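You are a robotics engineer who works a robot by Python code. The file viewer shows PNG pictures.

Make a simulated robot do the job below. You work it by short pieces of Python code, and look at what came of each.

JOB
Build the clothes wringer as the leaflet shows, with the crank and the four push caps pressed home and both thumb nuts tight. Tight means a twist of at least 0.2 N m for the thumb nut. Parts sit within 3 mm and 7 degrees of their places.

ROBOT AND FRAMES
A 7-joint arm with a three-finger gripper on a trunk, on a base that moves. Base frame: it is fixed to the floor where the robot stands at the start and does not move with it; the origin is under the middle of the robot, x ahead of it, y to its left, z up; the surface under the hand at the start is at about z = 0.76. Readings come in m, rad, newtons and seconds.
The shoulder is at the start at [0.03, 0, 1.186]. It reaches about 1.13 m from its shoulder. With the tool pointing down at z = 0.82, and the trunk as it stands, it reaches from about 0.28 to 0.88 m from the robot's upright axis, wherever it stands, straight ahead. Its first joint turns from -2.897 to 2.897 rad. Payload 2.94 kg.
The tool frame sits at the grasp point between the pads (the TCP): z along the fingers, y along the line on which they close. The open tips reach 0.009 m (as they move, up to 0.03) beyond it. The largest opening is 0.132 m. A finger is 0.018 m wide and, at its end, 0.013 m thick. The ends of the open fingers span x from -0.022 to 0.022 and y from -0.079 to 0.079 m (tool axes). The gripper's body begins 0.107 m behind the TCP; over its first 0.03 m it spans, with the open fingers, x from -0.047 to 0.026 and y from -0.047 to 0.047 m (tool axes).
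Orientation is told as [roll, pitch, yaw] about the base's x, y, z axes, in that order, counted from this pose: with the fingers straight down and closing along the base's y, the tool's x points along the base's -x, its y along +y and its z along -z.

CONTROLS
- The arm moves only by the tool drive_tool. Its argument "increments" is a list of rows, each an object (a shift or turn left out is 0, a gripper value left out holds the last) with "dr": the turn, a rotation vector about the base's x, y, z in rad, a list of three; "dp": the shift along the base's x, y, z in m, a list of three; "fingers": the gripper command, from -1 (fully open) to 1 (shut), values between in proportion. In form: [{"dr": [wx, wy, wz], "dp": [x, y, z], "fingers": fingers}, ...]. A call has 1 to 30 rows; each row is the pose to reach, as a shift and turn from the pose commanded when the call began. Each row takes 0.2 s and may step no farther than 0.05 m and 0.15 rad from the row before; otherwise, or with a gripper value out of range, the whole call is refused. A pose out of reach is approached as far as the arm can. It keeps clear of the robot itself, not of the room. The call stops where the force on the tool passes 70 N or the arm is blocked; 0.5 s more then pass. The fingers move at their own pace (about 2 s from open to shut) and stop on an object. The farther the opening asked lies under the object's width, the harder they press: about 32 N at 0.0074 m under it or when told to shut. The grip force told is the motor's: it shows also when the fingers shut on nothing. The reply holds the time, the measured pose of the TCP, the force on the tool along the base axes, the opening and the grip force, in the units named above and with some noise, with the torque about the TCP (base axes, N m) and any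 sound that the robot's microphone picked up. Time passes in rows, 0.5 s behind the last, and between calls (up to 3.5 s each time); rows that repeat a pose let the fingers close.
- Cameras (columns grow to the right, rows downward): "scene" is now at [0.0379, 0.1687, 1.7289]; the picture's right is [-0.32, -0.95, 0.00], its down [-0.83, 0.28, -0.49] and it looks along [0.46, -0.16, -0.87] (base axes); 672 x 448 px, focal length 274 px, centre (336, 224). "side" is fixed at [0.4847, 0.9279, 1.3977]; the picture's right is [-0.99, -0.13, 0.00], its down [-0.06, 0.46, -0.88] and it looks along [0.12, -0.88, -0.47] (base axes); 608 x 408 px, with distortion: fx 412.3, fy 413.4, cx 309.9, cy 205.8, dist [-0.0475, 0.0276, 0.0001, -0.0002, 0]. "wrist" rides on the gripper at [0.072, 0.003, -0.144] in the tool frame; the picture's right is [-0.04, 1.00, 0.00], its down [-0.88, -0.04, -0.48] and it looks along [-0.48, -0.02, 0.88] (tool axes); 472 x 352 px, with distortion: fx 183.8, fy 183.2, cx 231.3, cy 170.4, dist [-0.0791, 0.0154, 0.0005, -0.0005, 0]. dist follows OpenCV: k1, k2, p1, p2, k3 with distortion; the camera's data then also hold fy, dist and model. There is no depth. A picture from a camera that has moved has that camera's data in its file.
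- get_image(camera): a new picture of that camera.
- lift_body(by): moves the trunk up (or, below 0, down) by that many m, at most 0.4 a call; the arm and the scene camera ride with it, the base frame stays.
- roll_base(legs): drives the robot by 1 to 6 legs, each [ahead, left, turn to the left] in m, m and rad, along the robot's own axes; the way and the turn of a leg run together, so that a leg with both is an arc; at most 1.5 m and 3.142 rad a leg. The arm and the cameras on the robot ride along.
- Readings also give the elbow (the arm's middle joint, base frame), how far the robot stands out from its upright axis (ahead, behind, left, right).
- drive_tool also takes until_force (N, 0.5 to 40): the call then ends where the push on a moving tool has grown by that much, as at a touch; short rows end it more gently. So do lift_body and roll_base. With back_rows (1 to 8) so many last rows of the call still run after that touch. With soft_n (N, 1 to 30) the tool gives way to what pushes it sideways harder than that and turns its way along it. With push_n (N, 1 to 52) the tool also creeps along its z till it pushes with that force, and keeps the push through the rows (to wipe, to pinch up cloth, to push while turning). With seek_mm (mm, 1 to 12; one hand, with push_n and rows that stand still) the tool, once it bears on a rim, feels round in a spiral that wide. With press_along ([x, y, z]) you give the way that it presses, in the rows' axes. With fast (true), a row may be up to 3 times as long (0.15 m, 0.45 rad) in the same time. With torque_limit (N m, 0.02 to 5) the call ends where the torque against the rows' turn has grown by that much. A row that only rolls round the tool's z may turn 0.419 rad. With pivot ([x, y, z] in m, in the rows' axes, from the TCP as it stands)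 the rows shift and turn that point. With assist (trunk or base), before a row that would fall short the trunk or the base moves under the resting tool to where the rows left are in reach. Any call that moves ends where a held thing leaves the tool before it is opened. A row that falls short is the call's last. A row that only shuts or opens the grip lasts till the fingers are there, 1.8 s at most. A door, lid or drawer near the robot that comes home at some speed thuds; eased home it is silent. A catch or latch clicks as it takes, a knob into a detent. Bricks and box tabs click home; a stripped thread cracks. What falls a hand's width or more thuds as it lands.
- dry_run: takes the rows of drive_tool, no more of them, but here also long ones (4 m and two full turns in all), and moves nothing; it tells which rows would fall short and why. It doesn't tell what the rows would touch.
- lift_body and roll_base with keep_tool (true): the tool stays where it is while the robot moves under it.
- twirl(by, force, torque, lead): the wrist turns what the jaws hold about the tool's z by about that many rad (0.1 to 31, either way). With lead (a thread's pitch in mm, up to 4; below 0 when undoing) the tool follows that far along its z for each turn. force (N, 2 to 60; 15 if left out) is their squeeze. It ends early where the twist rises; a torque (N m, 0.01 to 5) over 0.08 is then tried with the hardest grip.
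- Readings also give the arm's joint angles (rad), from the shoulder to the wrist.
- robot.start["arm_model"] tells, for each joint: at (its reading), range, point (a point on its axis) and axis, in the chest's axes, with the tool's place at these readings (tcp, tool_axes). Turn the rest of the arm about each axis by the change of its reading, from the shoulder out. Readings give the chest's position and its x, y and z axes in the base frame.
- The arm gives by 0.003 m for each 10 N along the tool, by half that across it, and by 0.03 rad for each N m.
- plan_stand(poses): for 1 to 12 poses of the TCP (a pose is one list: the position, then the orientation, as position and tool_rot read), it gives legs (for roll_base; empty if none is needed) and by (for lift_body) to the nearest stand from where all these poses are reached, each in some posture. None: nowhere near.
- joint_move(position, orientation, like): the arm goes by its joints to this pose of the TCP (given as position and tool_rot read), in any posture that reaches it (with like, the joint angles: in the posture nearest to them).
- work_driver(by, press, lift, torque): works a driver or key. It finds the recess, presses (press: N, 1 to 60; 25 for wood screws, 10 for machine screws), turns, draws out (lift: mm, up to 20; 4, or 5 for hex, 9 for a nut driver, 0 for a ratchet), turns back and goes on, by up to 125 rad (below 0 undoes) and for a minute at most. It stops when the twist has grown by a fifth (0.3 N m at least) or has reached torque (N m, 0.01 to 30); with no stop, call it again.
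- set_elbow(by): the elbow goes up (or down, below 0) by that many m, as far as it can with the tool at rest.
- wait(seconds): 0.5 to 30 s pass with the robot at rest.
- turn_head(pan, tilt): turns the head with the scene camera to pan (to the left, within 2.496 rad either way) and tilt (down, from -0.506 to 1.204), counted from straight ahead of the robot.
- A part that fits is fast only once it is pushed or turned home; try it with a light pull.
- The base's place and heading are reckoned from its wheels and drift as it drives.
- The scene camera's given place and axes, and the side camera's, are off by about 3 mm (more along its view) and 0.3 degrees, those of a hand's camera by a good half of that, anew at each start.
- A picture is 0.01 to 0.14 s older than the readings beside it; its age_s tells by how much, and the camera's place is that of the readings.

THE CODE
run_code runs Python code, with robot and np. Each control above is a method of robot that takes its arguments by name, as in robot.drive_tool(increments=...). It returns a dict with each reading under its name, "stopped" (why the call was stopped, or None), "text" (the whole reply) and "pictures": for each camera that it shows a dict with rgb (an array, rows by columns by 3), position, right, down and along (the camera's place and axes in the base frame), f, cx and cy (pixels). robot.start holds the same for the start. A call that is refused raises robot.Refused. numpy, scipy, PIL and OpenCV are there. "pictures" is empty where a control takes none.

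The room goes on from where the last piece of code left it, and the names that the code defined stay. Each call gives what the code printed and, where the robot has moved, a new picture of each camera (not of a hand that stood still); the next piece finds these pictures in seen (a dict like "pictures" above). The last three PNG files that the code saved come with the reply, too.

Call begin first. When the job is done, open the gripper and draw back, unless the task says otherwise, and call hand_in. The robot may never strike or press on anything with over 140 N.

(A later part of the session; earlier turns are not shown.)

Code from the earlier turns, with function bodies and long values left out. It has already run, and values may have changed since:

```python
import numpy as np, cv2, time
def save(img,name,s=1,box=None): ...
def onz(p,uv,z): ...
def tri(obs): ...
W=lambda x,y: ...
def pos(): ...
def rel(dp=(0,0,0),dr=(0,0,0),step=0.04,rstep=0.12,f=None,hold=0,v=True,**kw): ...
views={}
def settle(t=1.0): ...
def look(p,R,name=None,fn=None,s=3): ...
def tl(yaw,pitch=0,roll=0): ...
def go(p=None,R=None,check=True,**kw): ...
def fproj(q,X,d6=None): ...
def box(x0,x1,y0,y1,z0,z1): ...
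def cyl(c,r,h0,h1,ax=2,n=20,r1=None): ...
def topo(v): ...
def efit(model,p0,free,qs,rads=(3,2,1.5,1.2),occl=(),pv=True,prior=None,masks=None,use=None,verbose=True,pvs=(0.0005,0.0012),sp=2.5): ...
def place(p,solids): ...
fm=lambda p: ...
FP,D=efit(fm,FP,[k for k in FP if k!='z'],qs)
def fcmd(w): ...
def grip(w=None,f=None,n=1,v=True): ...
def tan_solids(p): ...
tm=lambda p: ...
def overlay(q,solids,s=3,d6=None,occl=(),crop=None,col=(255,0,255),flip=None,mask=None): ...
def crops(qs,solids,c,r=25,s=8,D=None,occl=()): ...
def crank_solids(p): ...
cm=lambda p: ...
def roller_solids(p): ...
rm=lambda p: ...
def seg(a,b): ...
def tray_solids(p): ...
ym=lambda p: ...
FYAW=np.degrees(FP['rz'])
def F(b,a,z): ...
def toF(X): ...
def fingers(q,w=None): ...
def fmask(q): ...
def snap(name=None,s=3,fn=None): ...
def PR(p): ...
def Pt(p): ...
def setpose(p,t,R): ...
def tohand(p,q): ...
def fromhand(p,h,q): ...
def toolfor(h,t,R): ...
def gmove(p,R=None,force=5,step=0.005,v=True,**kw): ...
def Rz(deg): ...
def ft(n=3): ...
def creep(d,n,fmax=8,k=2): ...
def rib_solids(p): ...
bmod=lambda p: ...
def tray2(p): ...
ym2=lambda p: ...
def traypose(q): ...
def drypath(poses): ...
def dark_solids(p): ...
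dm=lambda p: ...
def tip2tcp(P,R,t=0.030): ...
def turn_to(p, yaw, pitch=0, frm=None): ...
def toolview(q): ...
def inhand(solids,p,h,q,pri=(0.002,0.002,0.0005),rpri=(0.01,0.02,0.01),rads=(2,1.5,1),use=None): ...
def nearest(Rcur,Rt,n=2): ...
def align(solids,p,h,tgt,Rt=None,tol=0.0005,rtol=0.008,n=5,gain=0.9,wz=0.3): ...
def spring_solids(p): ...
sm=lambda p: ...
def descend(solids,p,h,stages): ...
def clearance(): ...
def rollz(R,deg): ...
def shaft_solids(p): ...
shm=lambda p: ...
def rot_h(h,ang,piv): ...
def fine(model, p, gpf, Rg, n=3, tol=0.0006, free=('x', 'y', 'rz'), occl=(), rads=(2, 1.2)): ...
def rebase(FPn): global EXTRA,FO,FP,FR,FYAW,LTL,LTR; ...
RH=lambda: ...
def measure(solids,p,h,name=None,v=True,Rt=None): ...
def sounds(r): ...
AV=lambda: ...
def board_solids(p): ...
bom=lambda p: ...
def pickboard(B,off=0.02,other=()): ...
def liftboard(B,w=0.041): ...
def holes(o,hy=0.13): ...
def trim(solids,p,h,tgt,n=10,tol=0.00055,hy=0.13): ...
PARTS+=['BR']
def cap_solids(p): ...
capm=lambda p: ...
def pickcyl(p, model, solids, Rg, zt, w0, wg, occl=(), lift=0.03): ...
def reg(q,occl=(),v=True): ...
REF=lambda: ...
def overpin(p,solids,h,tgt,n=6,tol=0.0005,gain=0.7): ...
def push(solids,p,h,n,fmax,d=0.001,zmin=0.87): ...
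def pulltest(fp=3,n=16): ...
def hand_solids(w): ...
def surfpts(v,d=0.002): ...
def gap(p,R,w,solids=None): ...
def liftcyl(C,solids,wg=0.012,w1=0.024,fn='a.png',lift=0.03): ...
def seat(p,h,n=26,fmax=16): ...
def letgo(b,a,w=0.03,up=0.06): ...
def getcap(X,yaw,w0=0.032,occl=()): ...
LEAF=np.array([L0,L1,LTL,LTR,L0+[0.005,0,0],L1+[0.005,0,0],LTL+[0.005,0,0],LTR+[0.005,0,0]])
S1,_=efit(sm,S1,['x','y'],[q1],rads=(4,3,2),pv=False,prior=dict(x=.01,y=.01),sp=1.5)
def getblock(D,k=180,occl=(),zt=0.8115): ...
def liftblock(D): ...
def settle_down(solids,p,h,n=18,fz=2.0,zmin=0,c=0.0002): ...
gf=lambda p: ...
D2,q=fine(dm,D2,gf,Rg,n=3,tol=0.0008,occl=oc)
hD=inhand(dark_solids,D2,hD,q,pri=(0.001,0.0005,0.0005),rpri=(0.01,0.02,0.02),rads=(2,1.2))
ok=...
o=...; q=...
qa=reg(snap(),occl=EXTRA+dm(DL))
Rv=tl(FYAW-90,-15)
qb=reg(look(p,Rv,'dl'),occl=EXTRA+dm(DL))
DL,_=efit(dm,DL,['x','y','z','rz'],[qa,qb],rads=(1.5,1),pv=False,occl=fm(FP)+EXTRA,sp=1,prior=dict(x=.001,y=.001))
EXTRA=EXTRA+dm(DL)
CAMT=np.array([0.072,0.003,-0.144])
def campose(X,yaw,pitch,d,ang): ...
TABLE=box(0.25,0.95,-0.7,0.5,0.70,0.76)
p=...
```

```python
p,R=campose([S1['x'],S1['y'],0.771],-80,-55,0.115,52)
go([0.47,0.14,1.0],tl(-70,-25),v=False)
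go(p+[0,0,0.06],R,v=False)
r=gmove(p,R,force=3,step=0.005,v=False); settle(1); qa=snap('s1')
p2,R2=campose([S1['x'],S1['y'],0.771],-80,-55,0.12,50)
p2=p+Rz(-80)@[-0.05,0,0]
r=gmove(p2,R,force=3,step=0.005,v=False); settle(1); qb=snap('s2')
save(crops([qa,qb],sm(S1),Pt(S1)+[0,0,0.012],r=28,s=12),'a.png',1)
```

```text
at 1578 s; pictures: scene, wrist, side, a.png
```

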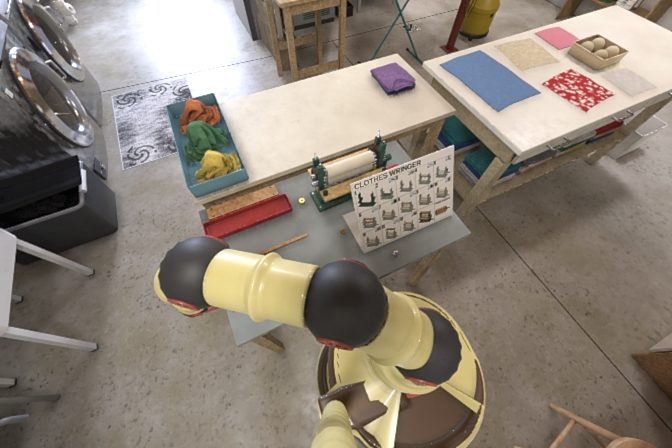

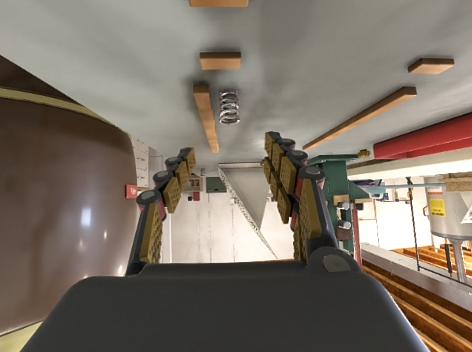

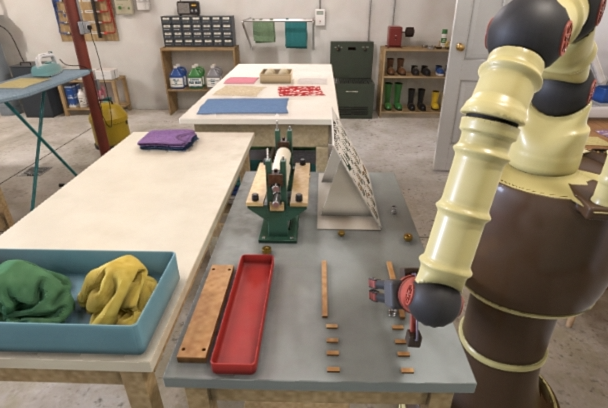

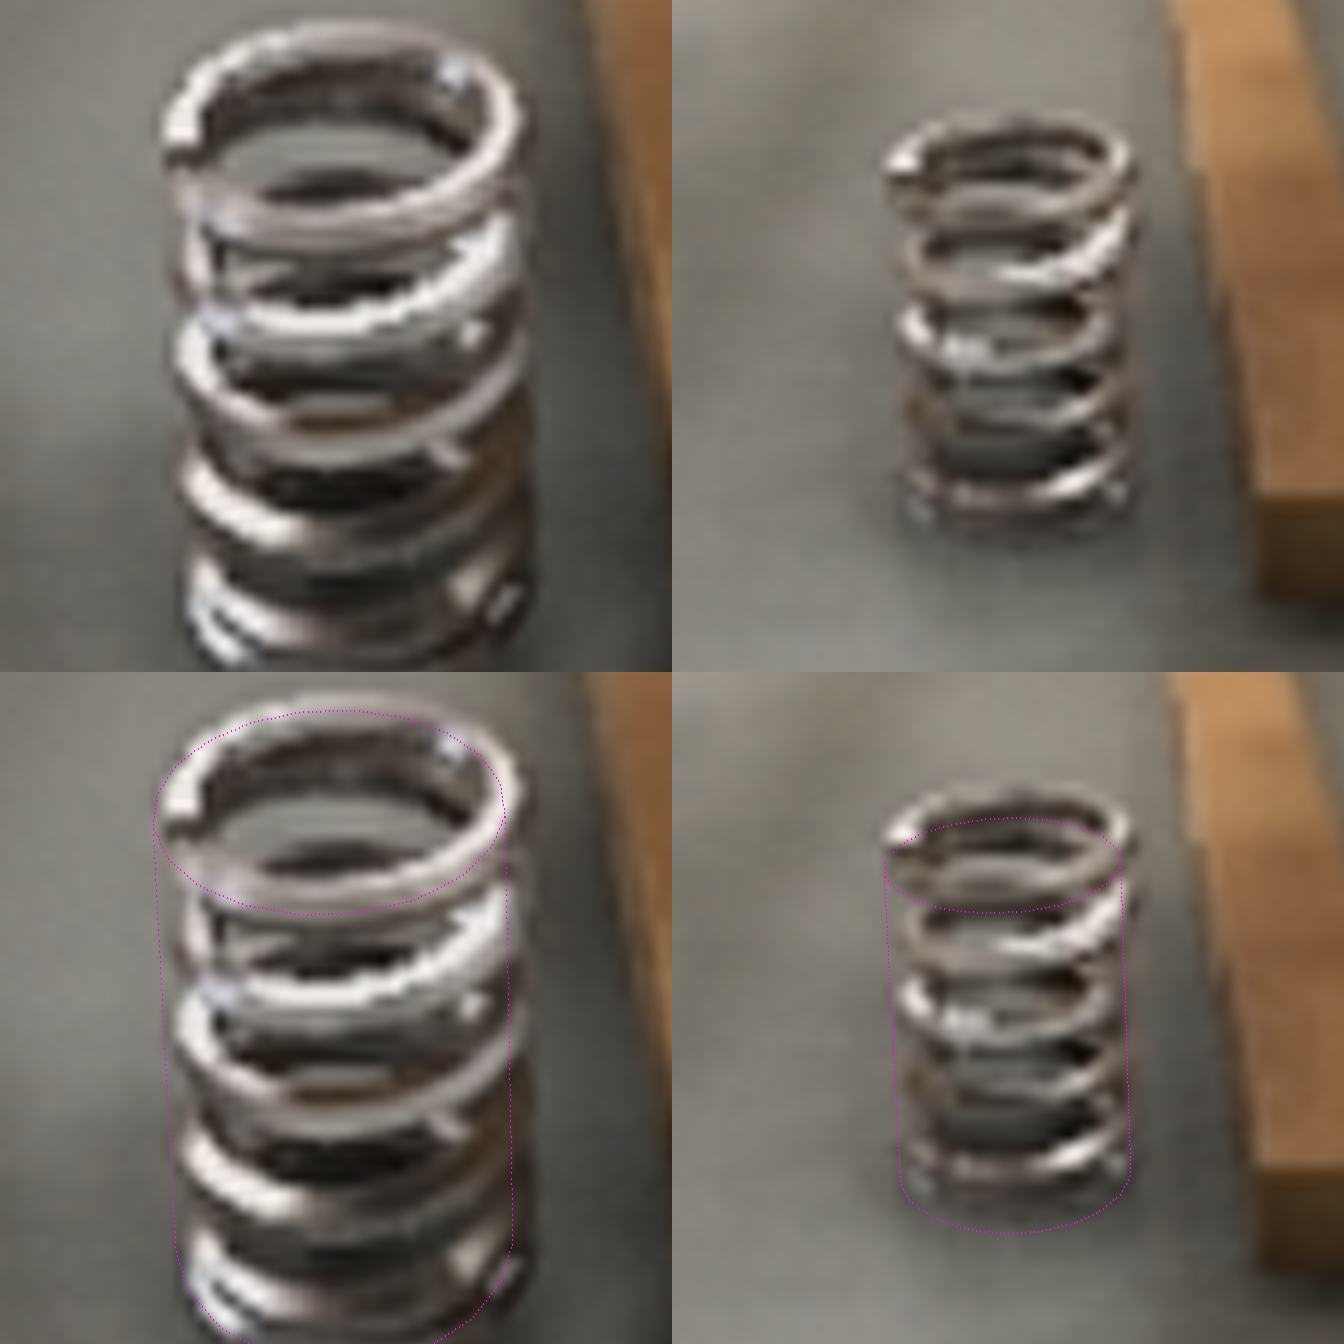

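```python
def uncrop(q,c,px,r,s):
    c0=(fproj(q,np.array([c],float))[0]+.5)*s-.5; h=int(r*s)
    u=np.round(c0)+.5+(np.array([2*h-1-px[0],2*h-1-px[1]])-(2*h-1)/2)
    return (u+.5)/s-.5
c=Pt(S1)+[0,0,0.012]
Xt=tri([(qa,uncrop(qa,c,(343,122),28,12)),(qb,uncrop(qb,c,(340,160),28,12))]); print(Xt)
S1.update(x=0.3951,y=0.2158,r=0.008,h=0.026)
try: S1.update(x=Xt[0],y=Xt[1])
except Exception as e: print(e)
save(crops([qa,qb,views['u1']],sm(S1),Pt(S1)+[0,0,0.012],r=32,s=8),'a.png',1)
rel([0,0,0.08],v=False)
p,R=campose([0.532,-0.093,0.766],-45,-55,0.17,60); print(p,gap(p,R,0.07,[TABLE,LEAF]+fm(FP)))
p,R=campose([0.532,-0.093,0.766],-60,-50,0.19,65); print(p,gap(p,R,0.07,[TABLE,LEAF]+fm(FP)))
p,R=campose([0.532,-0.093,0.766],-75,-50,0.19,65); print(p,gap(p,R,0.07,[TABLE,LEAF]+fm(FP)))
```

```text
(array([0.3939, 0.2218, 0.7877]), [array([-0.1,  0. ]), array([ 0., -0.])])
Traceback (most recent call last):
  File "code132", line 10, in <module>
    save(crops([qa,qb,views['u1']],sm(S1),Pt(S1)+[0,0,0.012],r=32,s=8),'a.png',1)
                                   ~~^^^^
  File "code45", line 11, in <lambda>
    sm=lambda p:place(p,spring_solids(p))
                ~~~~~^^^^^^^^^^^^^^^^^^^^
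  File "code21", line 103, in place
    R=Rot.from_euler('xyz',[p.get('rx',0),p.get('ry',0),p.get('rz',0)]).as_matrix(); t=np.array([p['x'],p['y'],p['z']])
                                                                                       ~~~~~~~~^^^^^^^^^^^^^^^^^^^^^^^^
ValueError: setting an array element with a sequence. The requested array has an inhomogeneous shape after 1 dimensions. The detected shape was (3,) + inhomogeneous part.
at 1578 s; pictures: none, as the robot has not moved
```

```python
Xt=tri([(qa,uncrop(qa,c,(343,122),28,12)),(qb,uncrop(qb,c,(340,160),28,12)),(views['u1'],W(874,812))]); print(Xt)
S1.update(x=Xt[0][0],y=Xt[0][1],r=0.008,h=Xt[0][2]-0.76+0.0008)
save(crops([qa,qb,views['u1']],sm(S1),Pt(S1)+[0,0,0.012],r=32,s=8),'a.png',1)
for a in [(-45,-55,0.17,60),(-60,-50,0.19,65),(-75,-50,0.19,65)]:
    p,R=campose([0.532,-0.093,0.766],*a); print(p,gap(p,R,0.07,[TABLE,LEAF]+fm(FP)))
```

```text
(array([0.3941, 0.2193, 0.7864]), [array([-0.5,  0.6]), array([-0.3, -0.3]), array([0.1, 0.4])])
[ 0.5384 -0.1036  0.8274] {'two': 32.0, 'thumb': 9.0, 'two_up': 61.0, 'thumb_up': 11.0, 'palm': 38.0, 'body': 57.0, 'cam': 65.0}
[ 0.5216 -0.081   0.8089] {'two': 13.0, 'thumb': 22.0, 'two_up': 59.0, 'thumb_up': 49.0, 'palm': 73.0, 'body': 89.0, 'cam': 61.0}
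[ 0.5251 -0.0787  0.8089] {'two': 13.0, 'thumb': 22.0, 'two_up': 48.0, 'thumb_up': 68.0, 'palm': 64.0, 'body': 68.0, 'cam': 61.0}
at 1578 s; pictures: a.png
```

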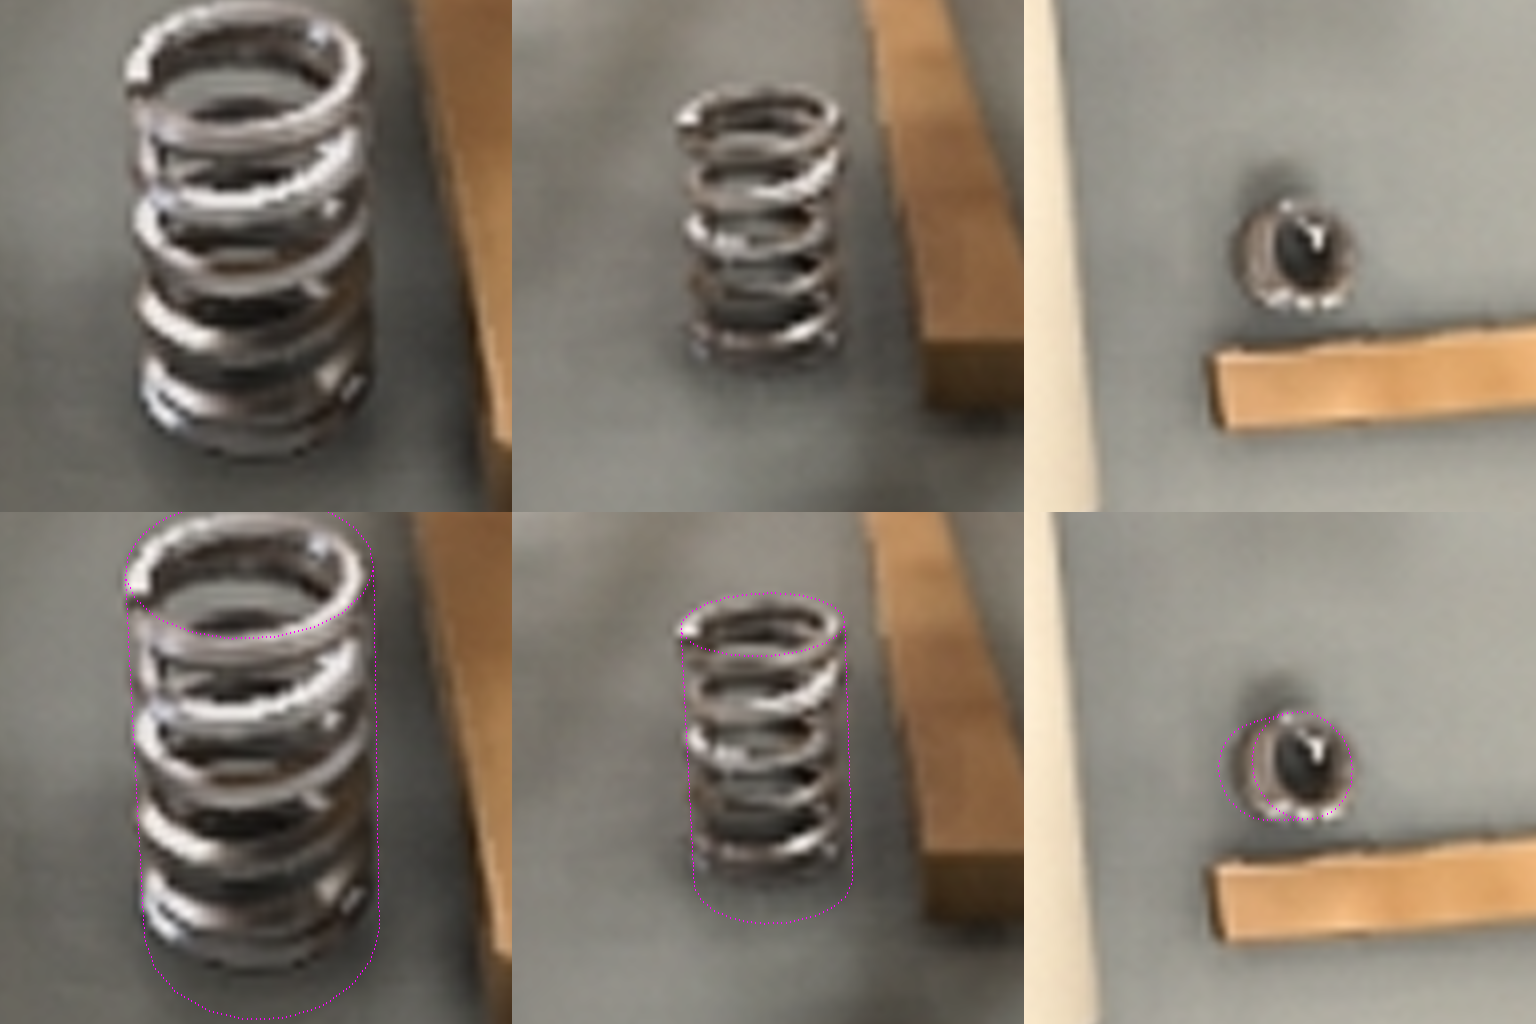

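```python
S1.update(x=0.3945,y=0.2175,z=0.762,h=0.024,r=0.0079)
S1f,D=efit(sm,S1,['x','y','z','h','r'],[qa,qb,views['u1']],rads=(2.5,1.5,1.2),sp=1)
save(crops([qa,qb,views['u1']],sm(S1f),Pt(S1f)+[0,0,0.012],r=32,s=8,D=D),'a.png',1)
rel([0,0,0.08],v=False)
p,R=campose([0.532,-0.093,0.766],-65,-50,0.17,62); print(p,gap(p,R,0.07,[TABLE,LEAF]+fm(FP)))
go(p+[-0.02,0.08,0.07],R,v=False)
r=gmove(p,R,force=3,step=0.005,v=False); settle(1); qc=snap('sc1')
save(crops([qc],[],[0.532,-0.093,0.766],r=28,s=14),'b.png',1)
```

```text
x=0.3944(0.4) y=0.2192(0.8) z=0.7627(0.8) h=0.0238(0.3) r=0.0070(0.1) n [165, 102, 37]
[ 0.532  -0.1001  0.8084] {'two': 12.0, 'thumb': 20.0, 'two_up': 49.0, 'thumb_up': 35.0, 'palm': 60.0, 'body': 74.0, 'cam': 60.0}
at 1588 s; pictures: scene, wrist, side, a.png, b.png
```

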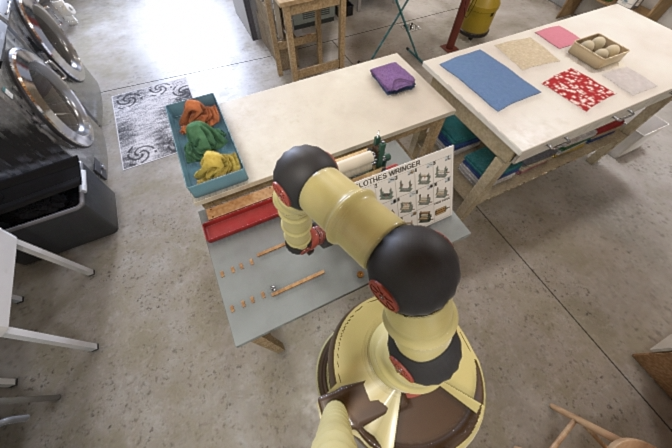

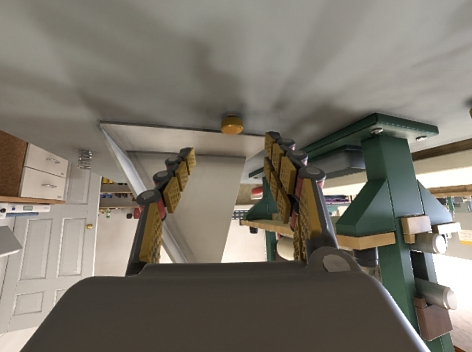

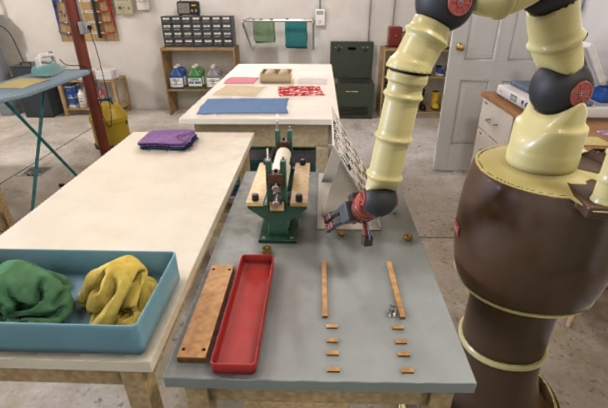

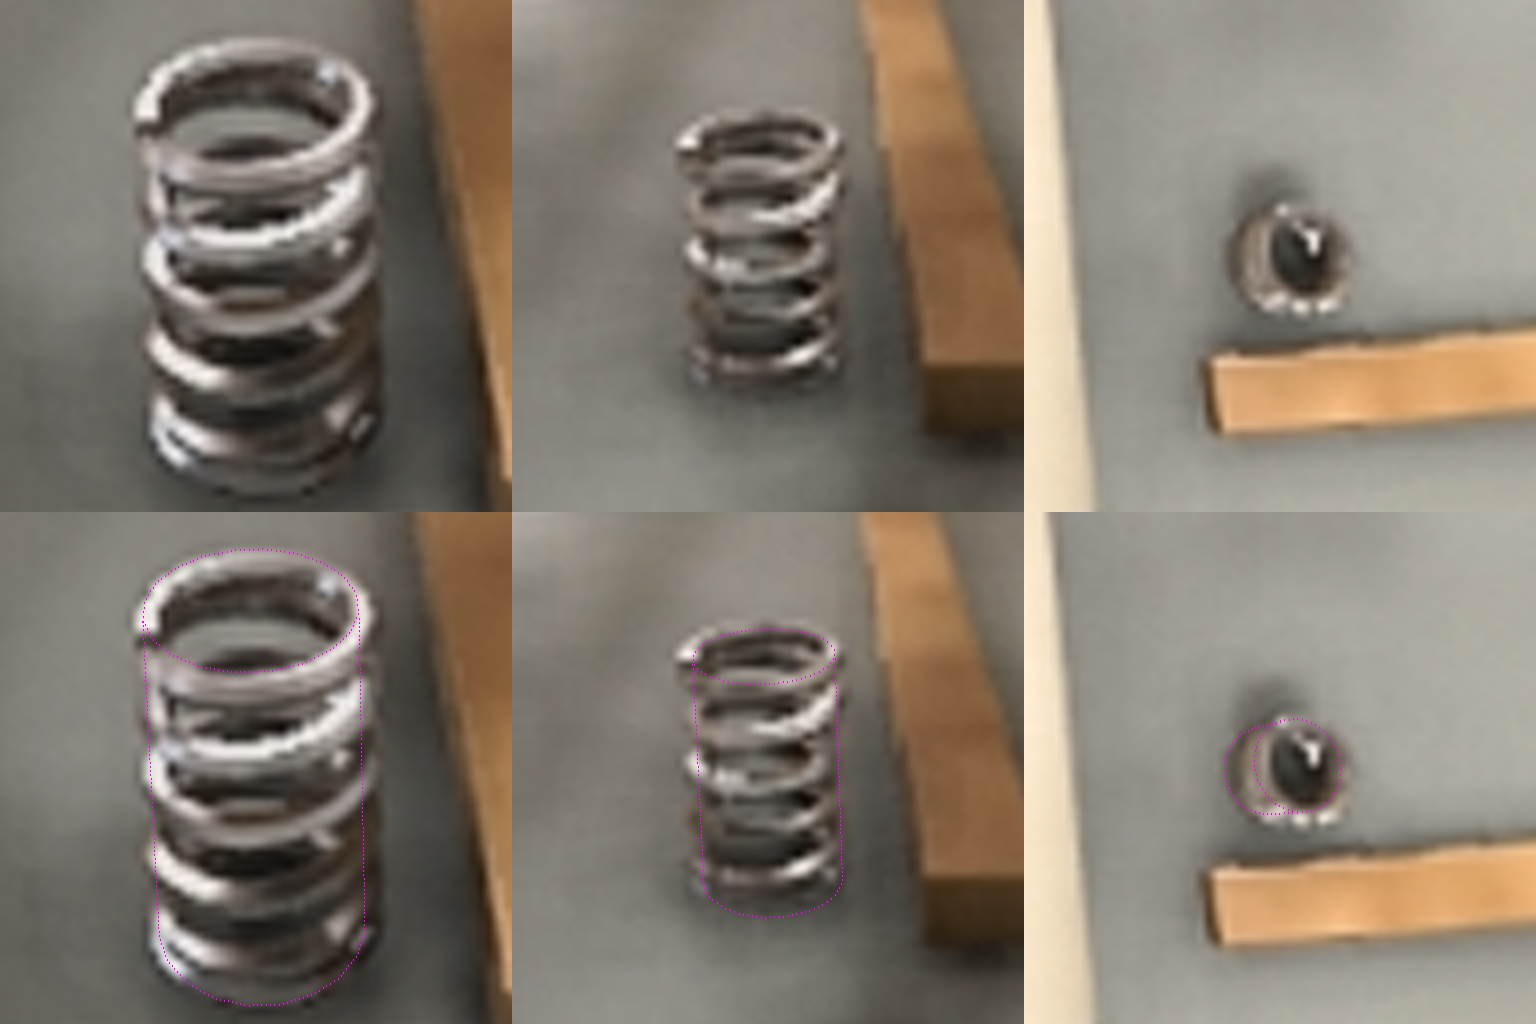

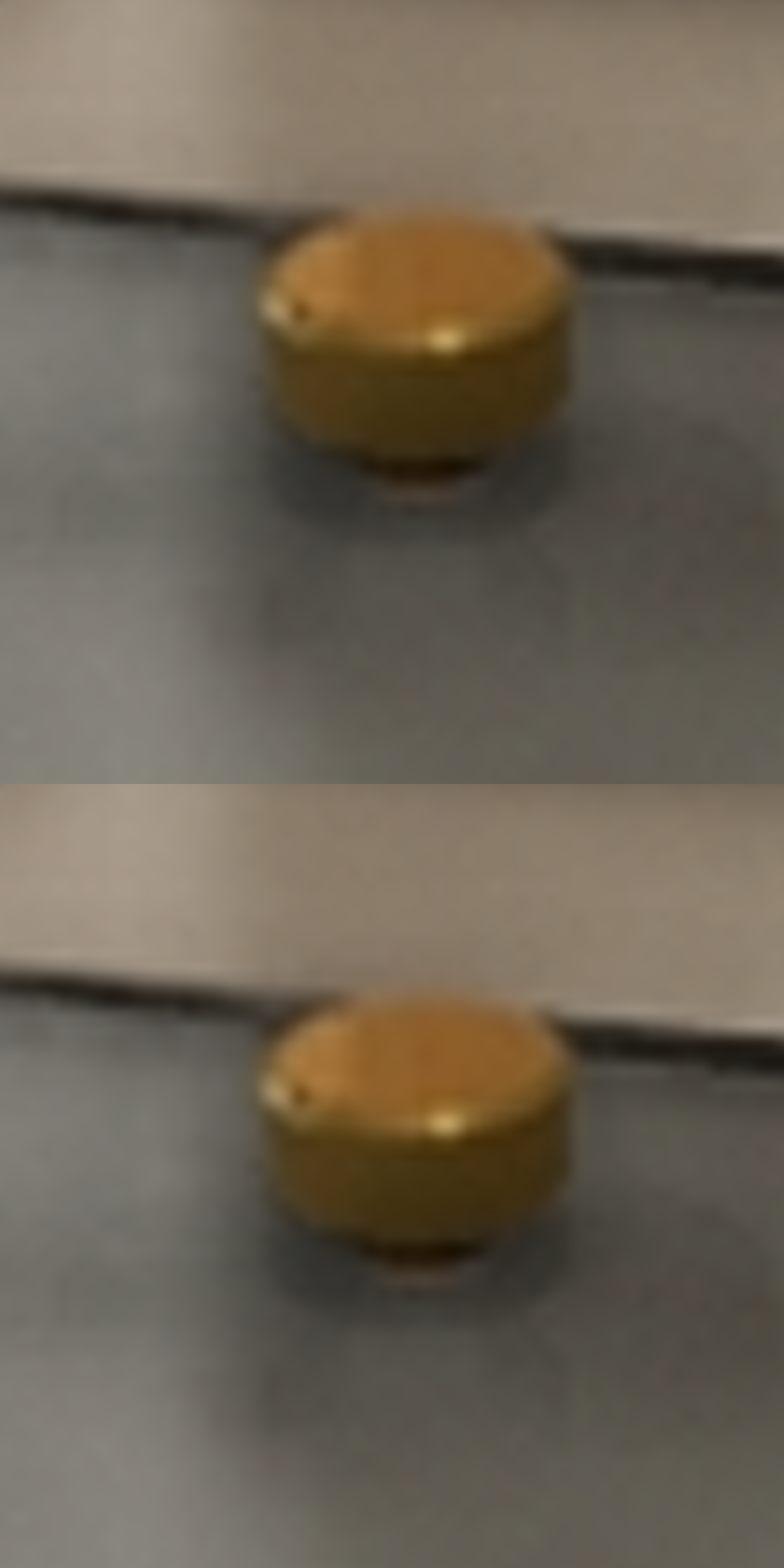

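```python
def mush_solids(p): return [cyl((0,0),p['rs'],0,p['hs'],n=16),cyl((0,0),p['r'],p['hs'],p['h'],n=24)]
mm_=lambda p:place(p,mush_solids(p))
M1=dict(x=0.530,y=-0.0945,z=0.76,r=0.01,rs=0.0048,hs=0.007,h=0.016,rx=0,ry=0,rz=0)
print(onz(views['c3'],W(1034,910),0.776), onz(views['c1'],W(929,913),0.776))
X=onz(views['c3'],W(1034,910),0.776); M1.update(x=X[0],y=X[1])
qs=[qc,views['c3'],views['c2']]
M1f,D=efit(mm_,M1,['x','y','r','hs','h','rs'],qs,rads=(3,2,1.2),sp=1,pvs=(0.001,0.002))
save(crops(qs,mm_(M1f),Pt(M1f)+[0,0,0.008],r=22,s=11,D=D),'a.png',1)
go(pos()+[-0.03,0.08,0.09],v=False)
go([0.41,0.18,0.92],tl(FYAW),v=False)
grip(0.03,v=False)
q=look([S1f['x'],S1f['y'],0.84],tl(FYAW),'s3')
S1.update(x=S1f['x'],y=0.218,z=0.76,h=0.024,r=0.0079)
save(crops([q],sm(S1),Pt(S1)+[0,0,0.012],r=25,s=14),'b.png',1)
```

```text
[ 0.5314 -0.0934  0.776 ] [ 0.5314 -0.0938  0.776 ]
x=0.5309(0.7) y=-0.0949(0.9) r=0.0099(0.1) hs=0.0052(0.9) h=0.0127(0.8) rs=0.0037(1.2) n [81, 92, 76]
at 1596 s; pictures: scene, wrist, side, a.png, b.png
```

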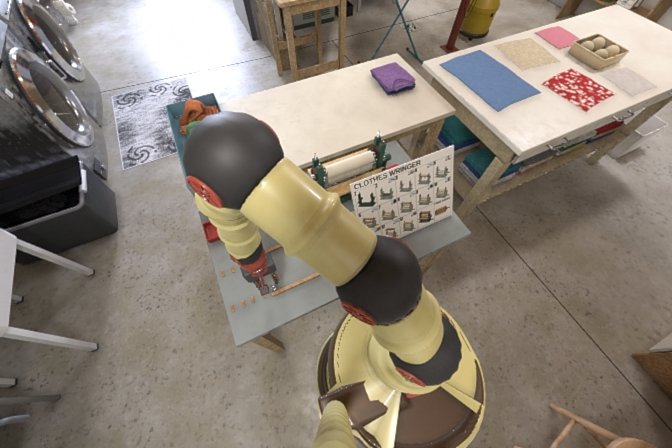

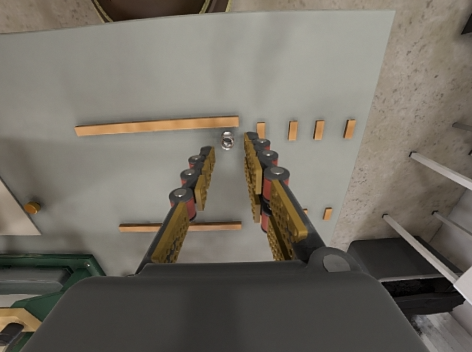

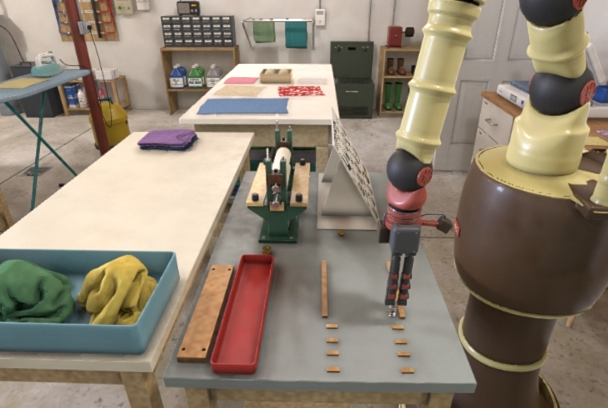

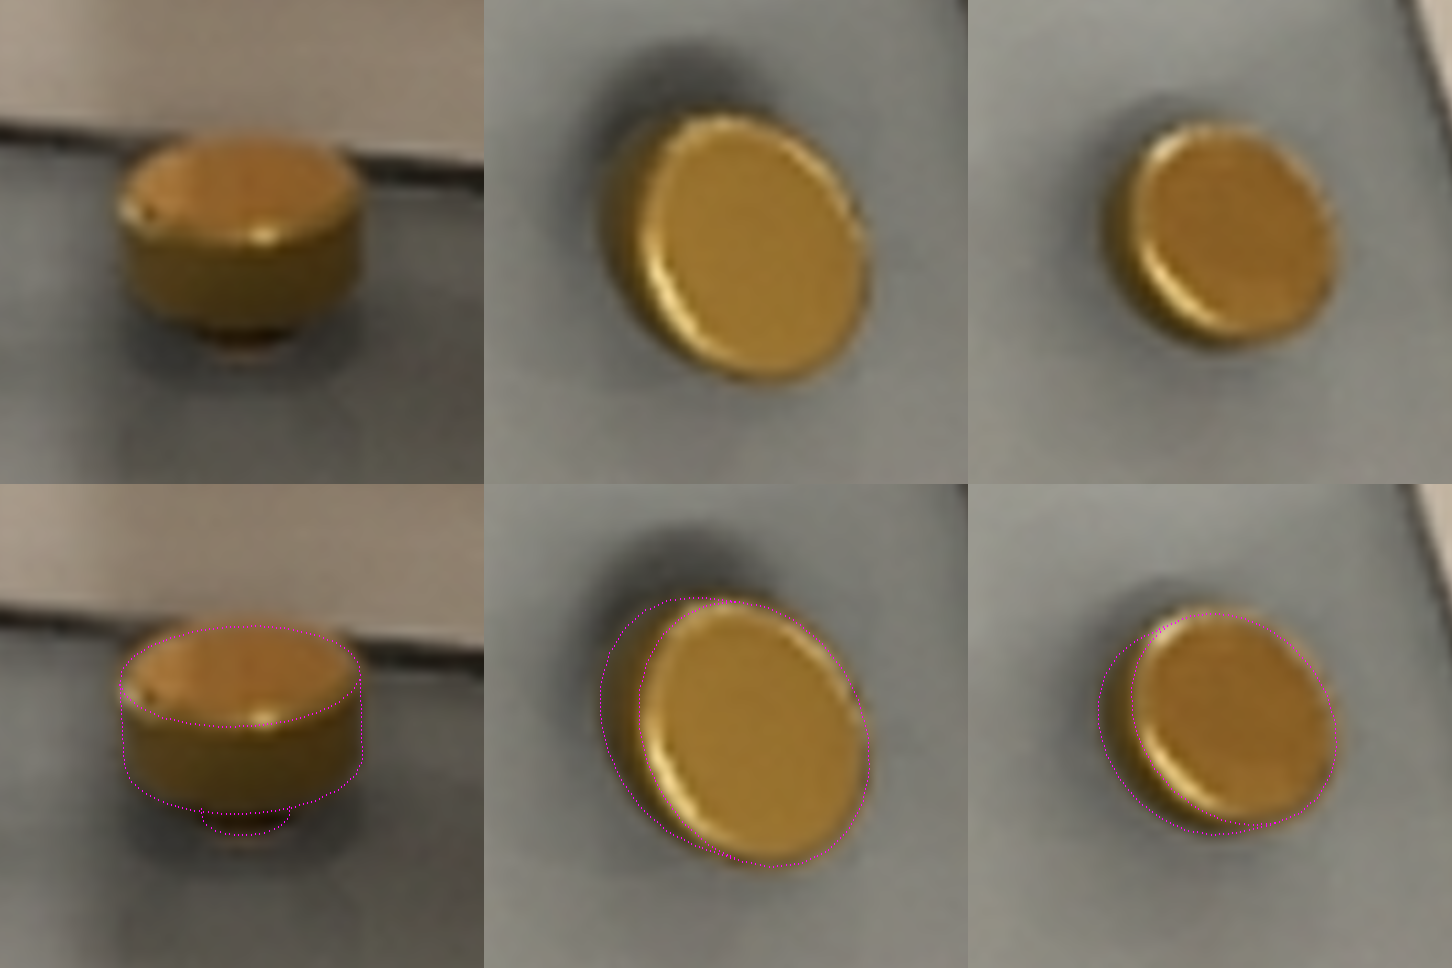

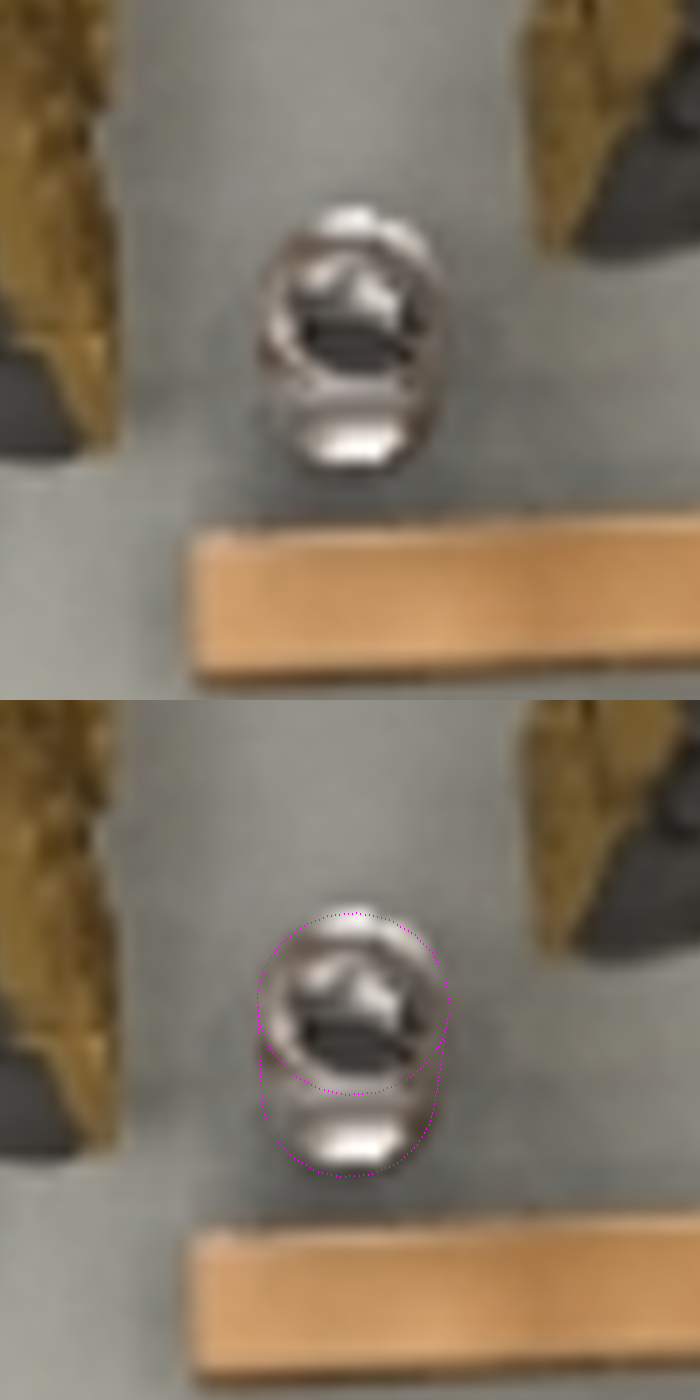

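```python
S1.update(h=0.025,r=0.008)
S1,q=pickcyl(S1,sm,spring_solids,tl(FYAW),0.0455,0.028,0.009)
print(S1, q['tcp']-Pt(S1))
save(crops([q],sm(S1),Pt(S1)+[0,0,0.012],r=25,s=14),'b.png',1)
```

```text
err mm [  0.   -3.2 -13.4] mrad [ 5. -7. -0.]
err mm [1.2 1.4 0.1] mrad [1. 4. 1.]
err mm [-0.1  0.4  1.1] mrad [1. 4. 1.]
err mm [ -0.1   0.5 -20.9] mrad [1. 4. 1.]
err mm [ 0.1 -0.2 -1.1] mrad [1. 3. 0.]
{'x': np.float64(0.39686083459013105), 'y': np.float64(0.21732691830498005), 'z': 0.76, 'r': 0.008, 'h': 0.025, 'rx': np.float64(0.0), 'ry': np.float64(0.0), 'rz': np.float64(0.00309777048562869)} [-0.0001  0.0002  0.0466]
at 1606 s; pictures: scene, wrist, side, b.png
```

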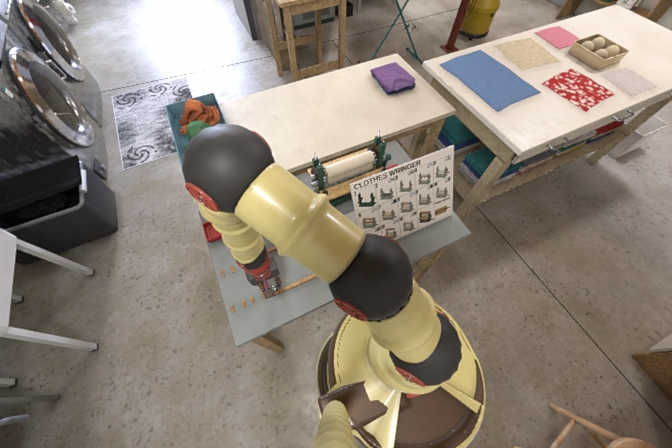

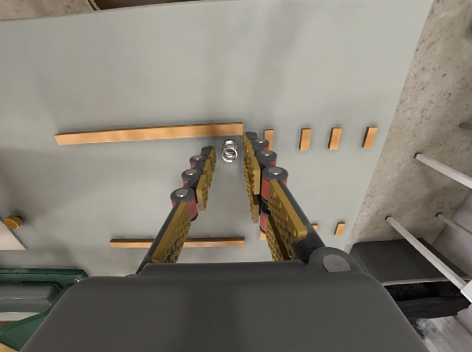

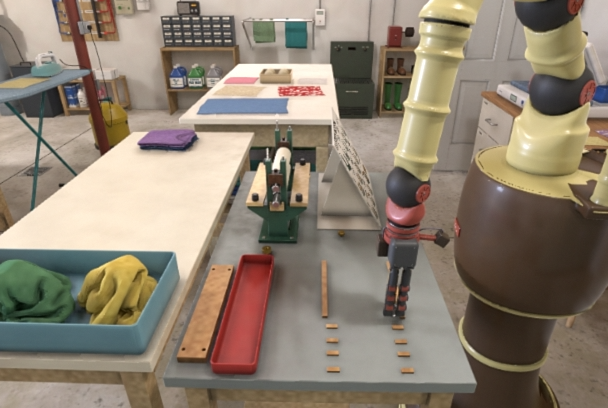

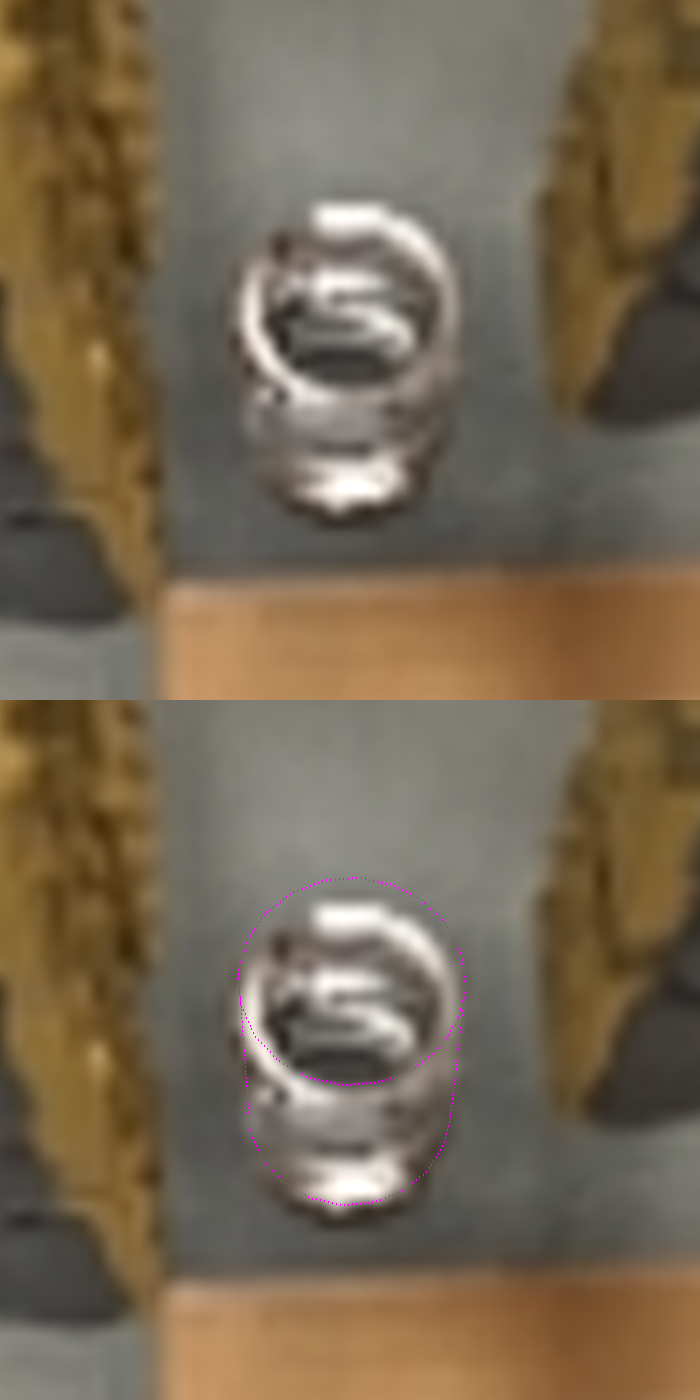

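```python
X=onz(q,uncrop(q,Pt(S1)+[0,0,0.012],(347,305),25,14),0.7845); print(X)
S1.update(x=X[0],y=X[1])
def totcp(p,R,n=4,tol=0.0005):
    for i in range(n+1):
        settle(0.8); q=snap(); e=np.array(p)-q['tcp']; print('err',(e*1000).round(1))
        if np.linalg.norm(e*[1,1,0.7])<tol or i==n: break
        r=rel(e*(1 if np.linalg.norm(e)>0.003 else 0.7),step=0.002,v=False,**(dict(until_force=3) if np.linalg.norm(e)>0.003 else {}))
        if r['stopped']: break
    return q
q=totcp(Pt(S1)+[0,0,0.0455],tl(FYAW))
save(crops([q],sm(S1),Pt(S1)+[0,0,0.012],r=25,s=14),'b.png',1)
```

```text
[0.3951 0.2175 0.7845]
err [-1.7 -0.  -1.1]
err [-0.8 -0.4 -0.4]
err [1.4 0.4 0.1]
err [-0.1 -0.4  0. ]
at 1610 s; pictures: scene, wrist, side, b.png
```

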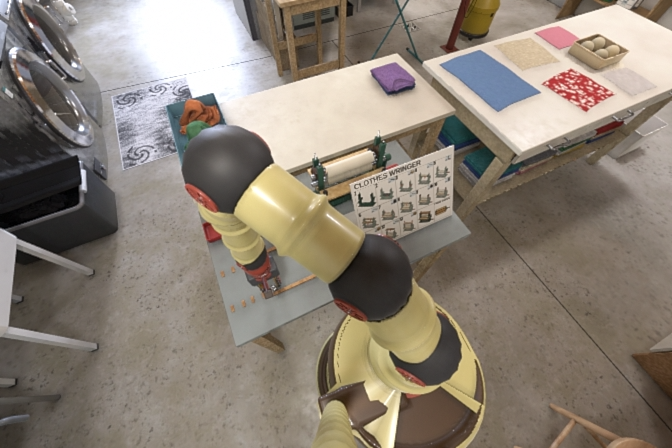

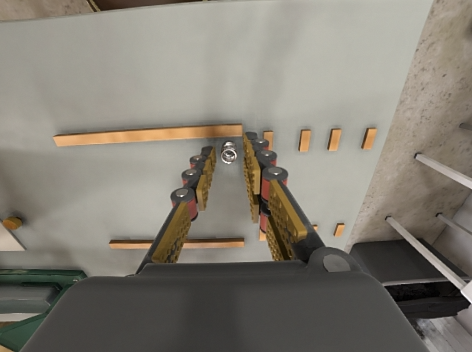

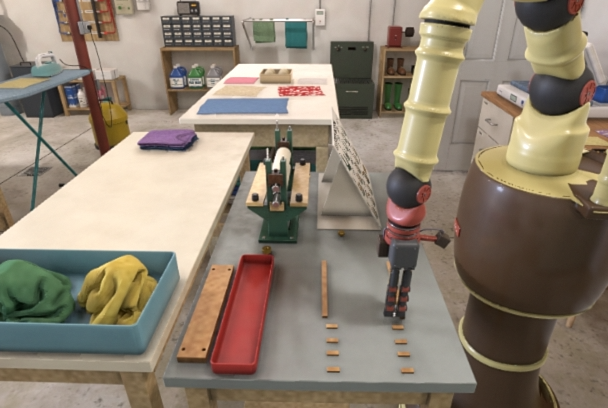

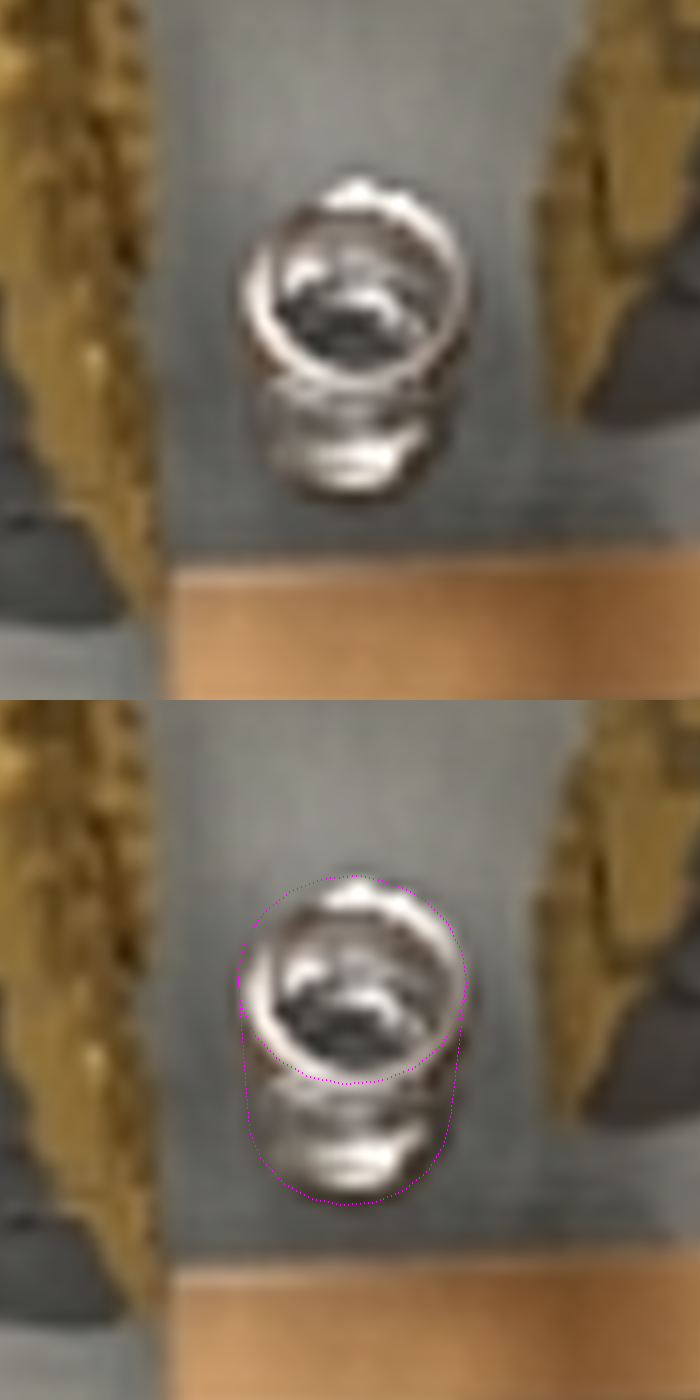

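```python
grip(0.02,v=False); grip(0.0095,n=2); settle(); q1=snap()
h0=tohand(S1,q1); print(h0[0])
rel([0,0,0.01],step=0.003,v=False); settle(); q2=snap()
hS=(np.array([0.0,0.0001,h0[0][2]]),np.diag([-1.,1,-1]))
o=fromhand(S1,hS,q2)
save(np.hstack([crops([q1],sm(fromhand(S1,hS,q1)),Pt(S1)+[0,0,0.012],r=25,s=14),crops([q2],sm(o),Pt(o)+[0,0,0.012],r=25,s=14)]),'b.png',1)
```

```text
p [0.3948 0.2181 0.8048] rpy [ 0.006 -0.003  0.115] F [-0.1, 0.7, 0.5] T [-0.02, -0.02, -0.04] w 0.0151 18.6 stop: None ['mean force: [-0.18, -0.15, 0.06]', "joints allow a turn about the tool's z of: [2.443, -3.665]"]
[ 0.0002 -0.001   0.0456]
at 1616 s; pictures: scene, wrist, side, b.png
```

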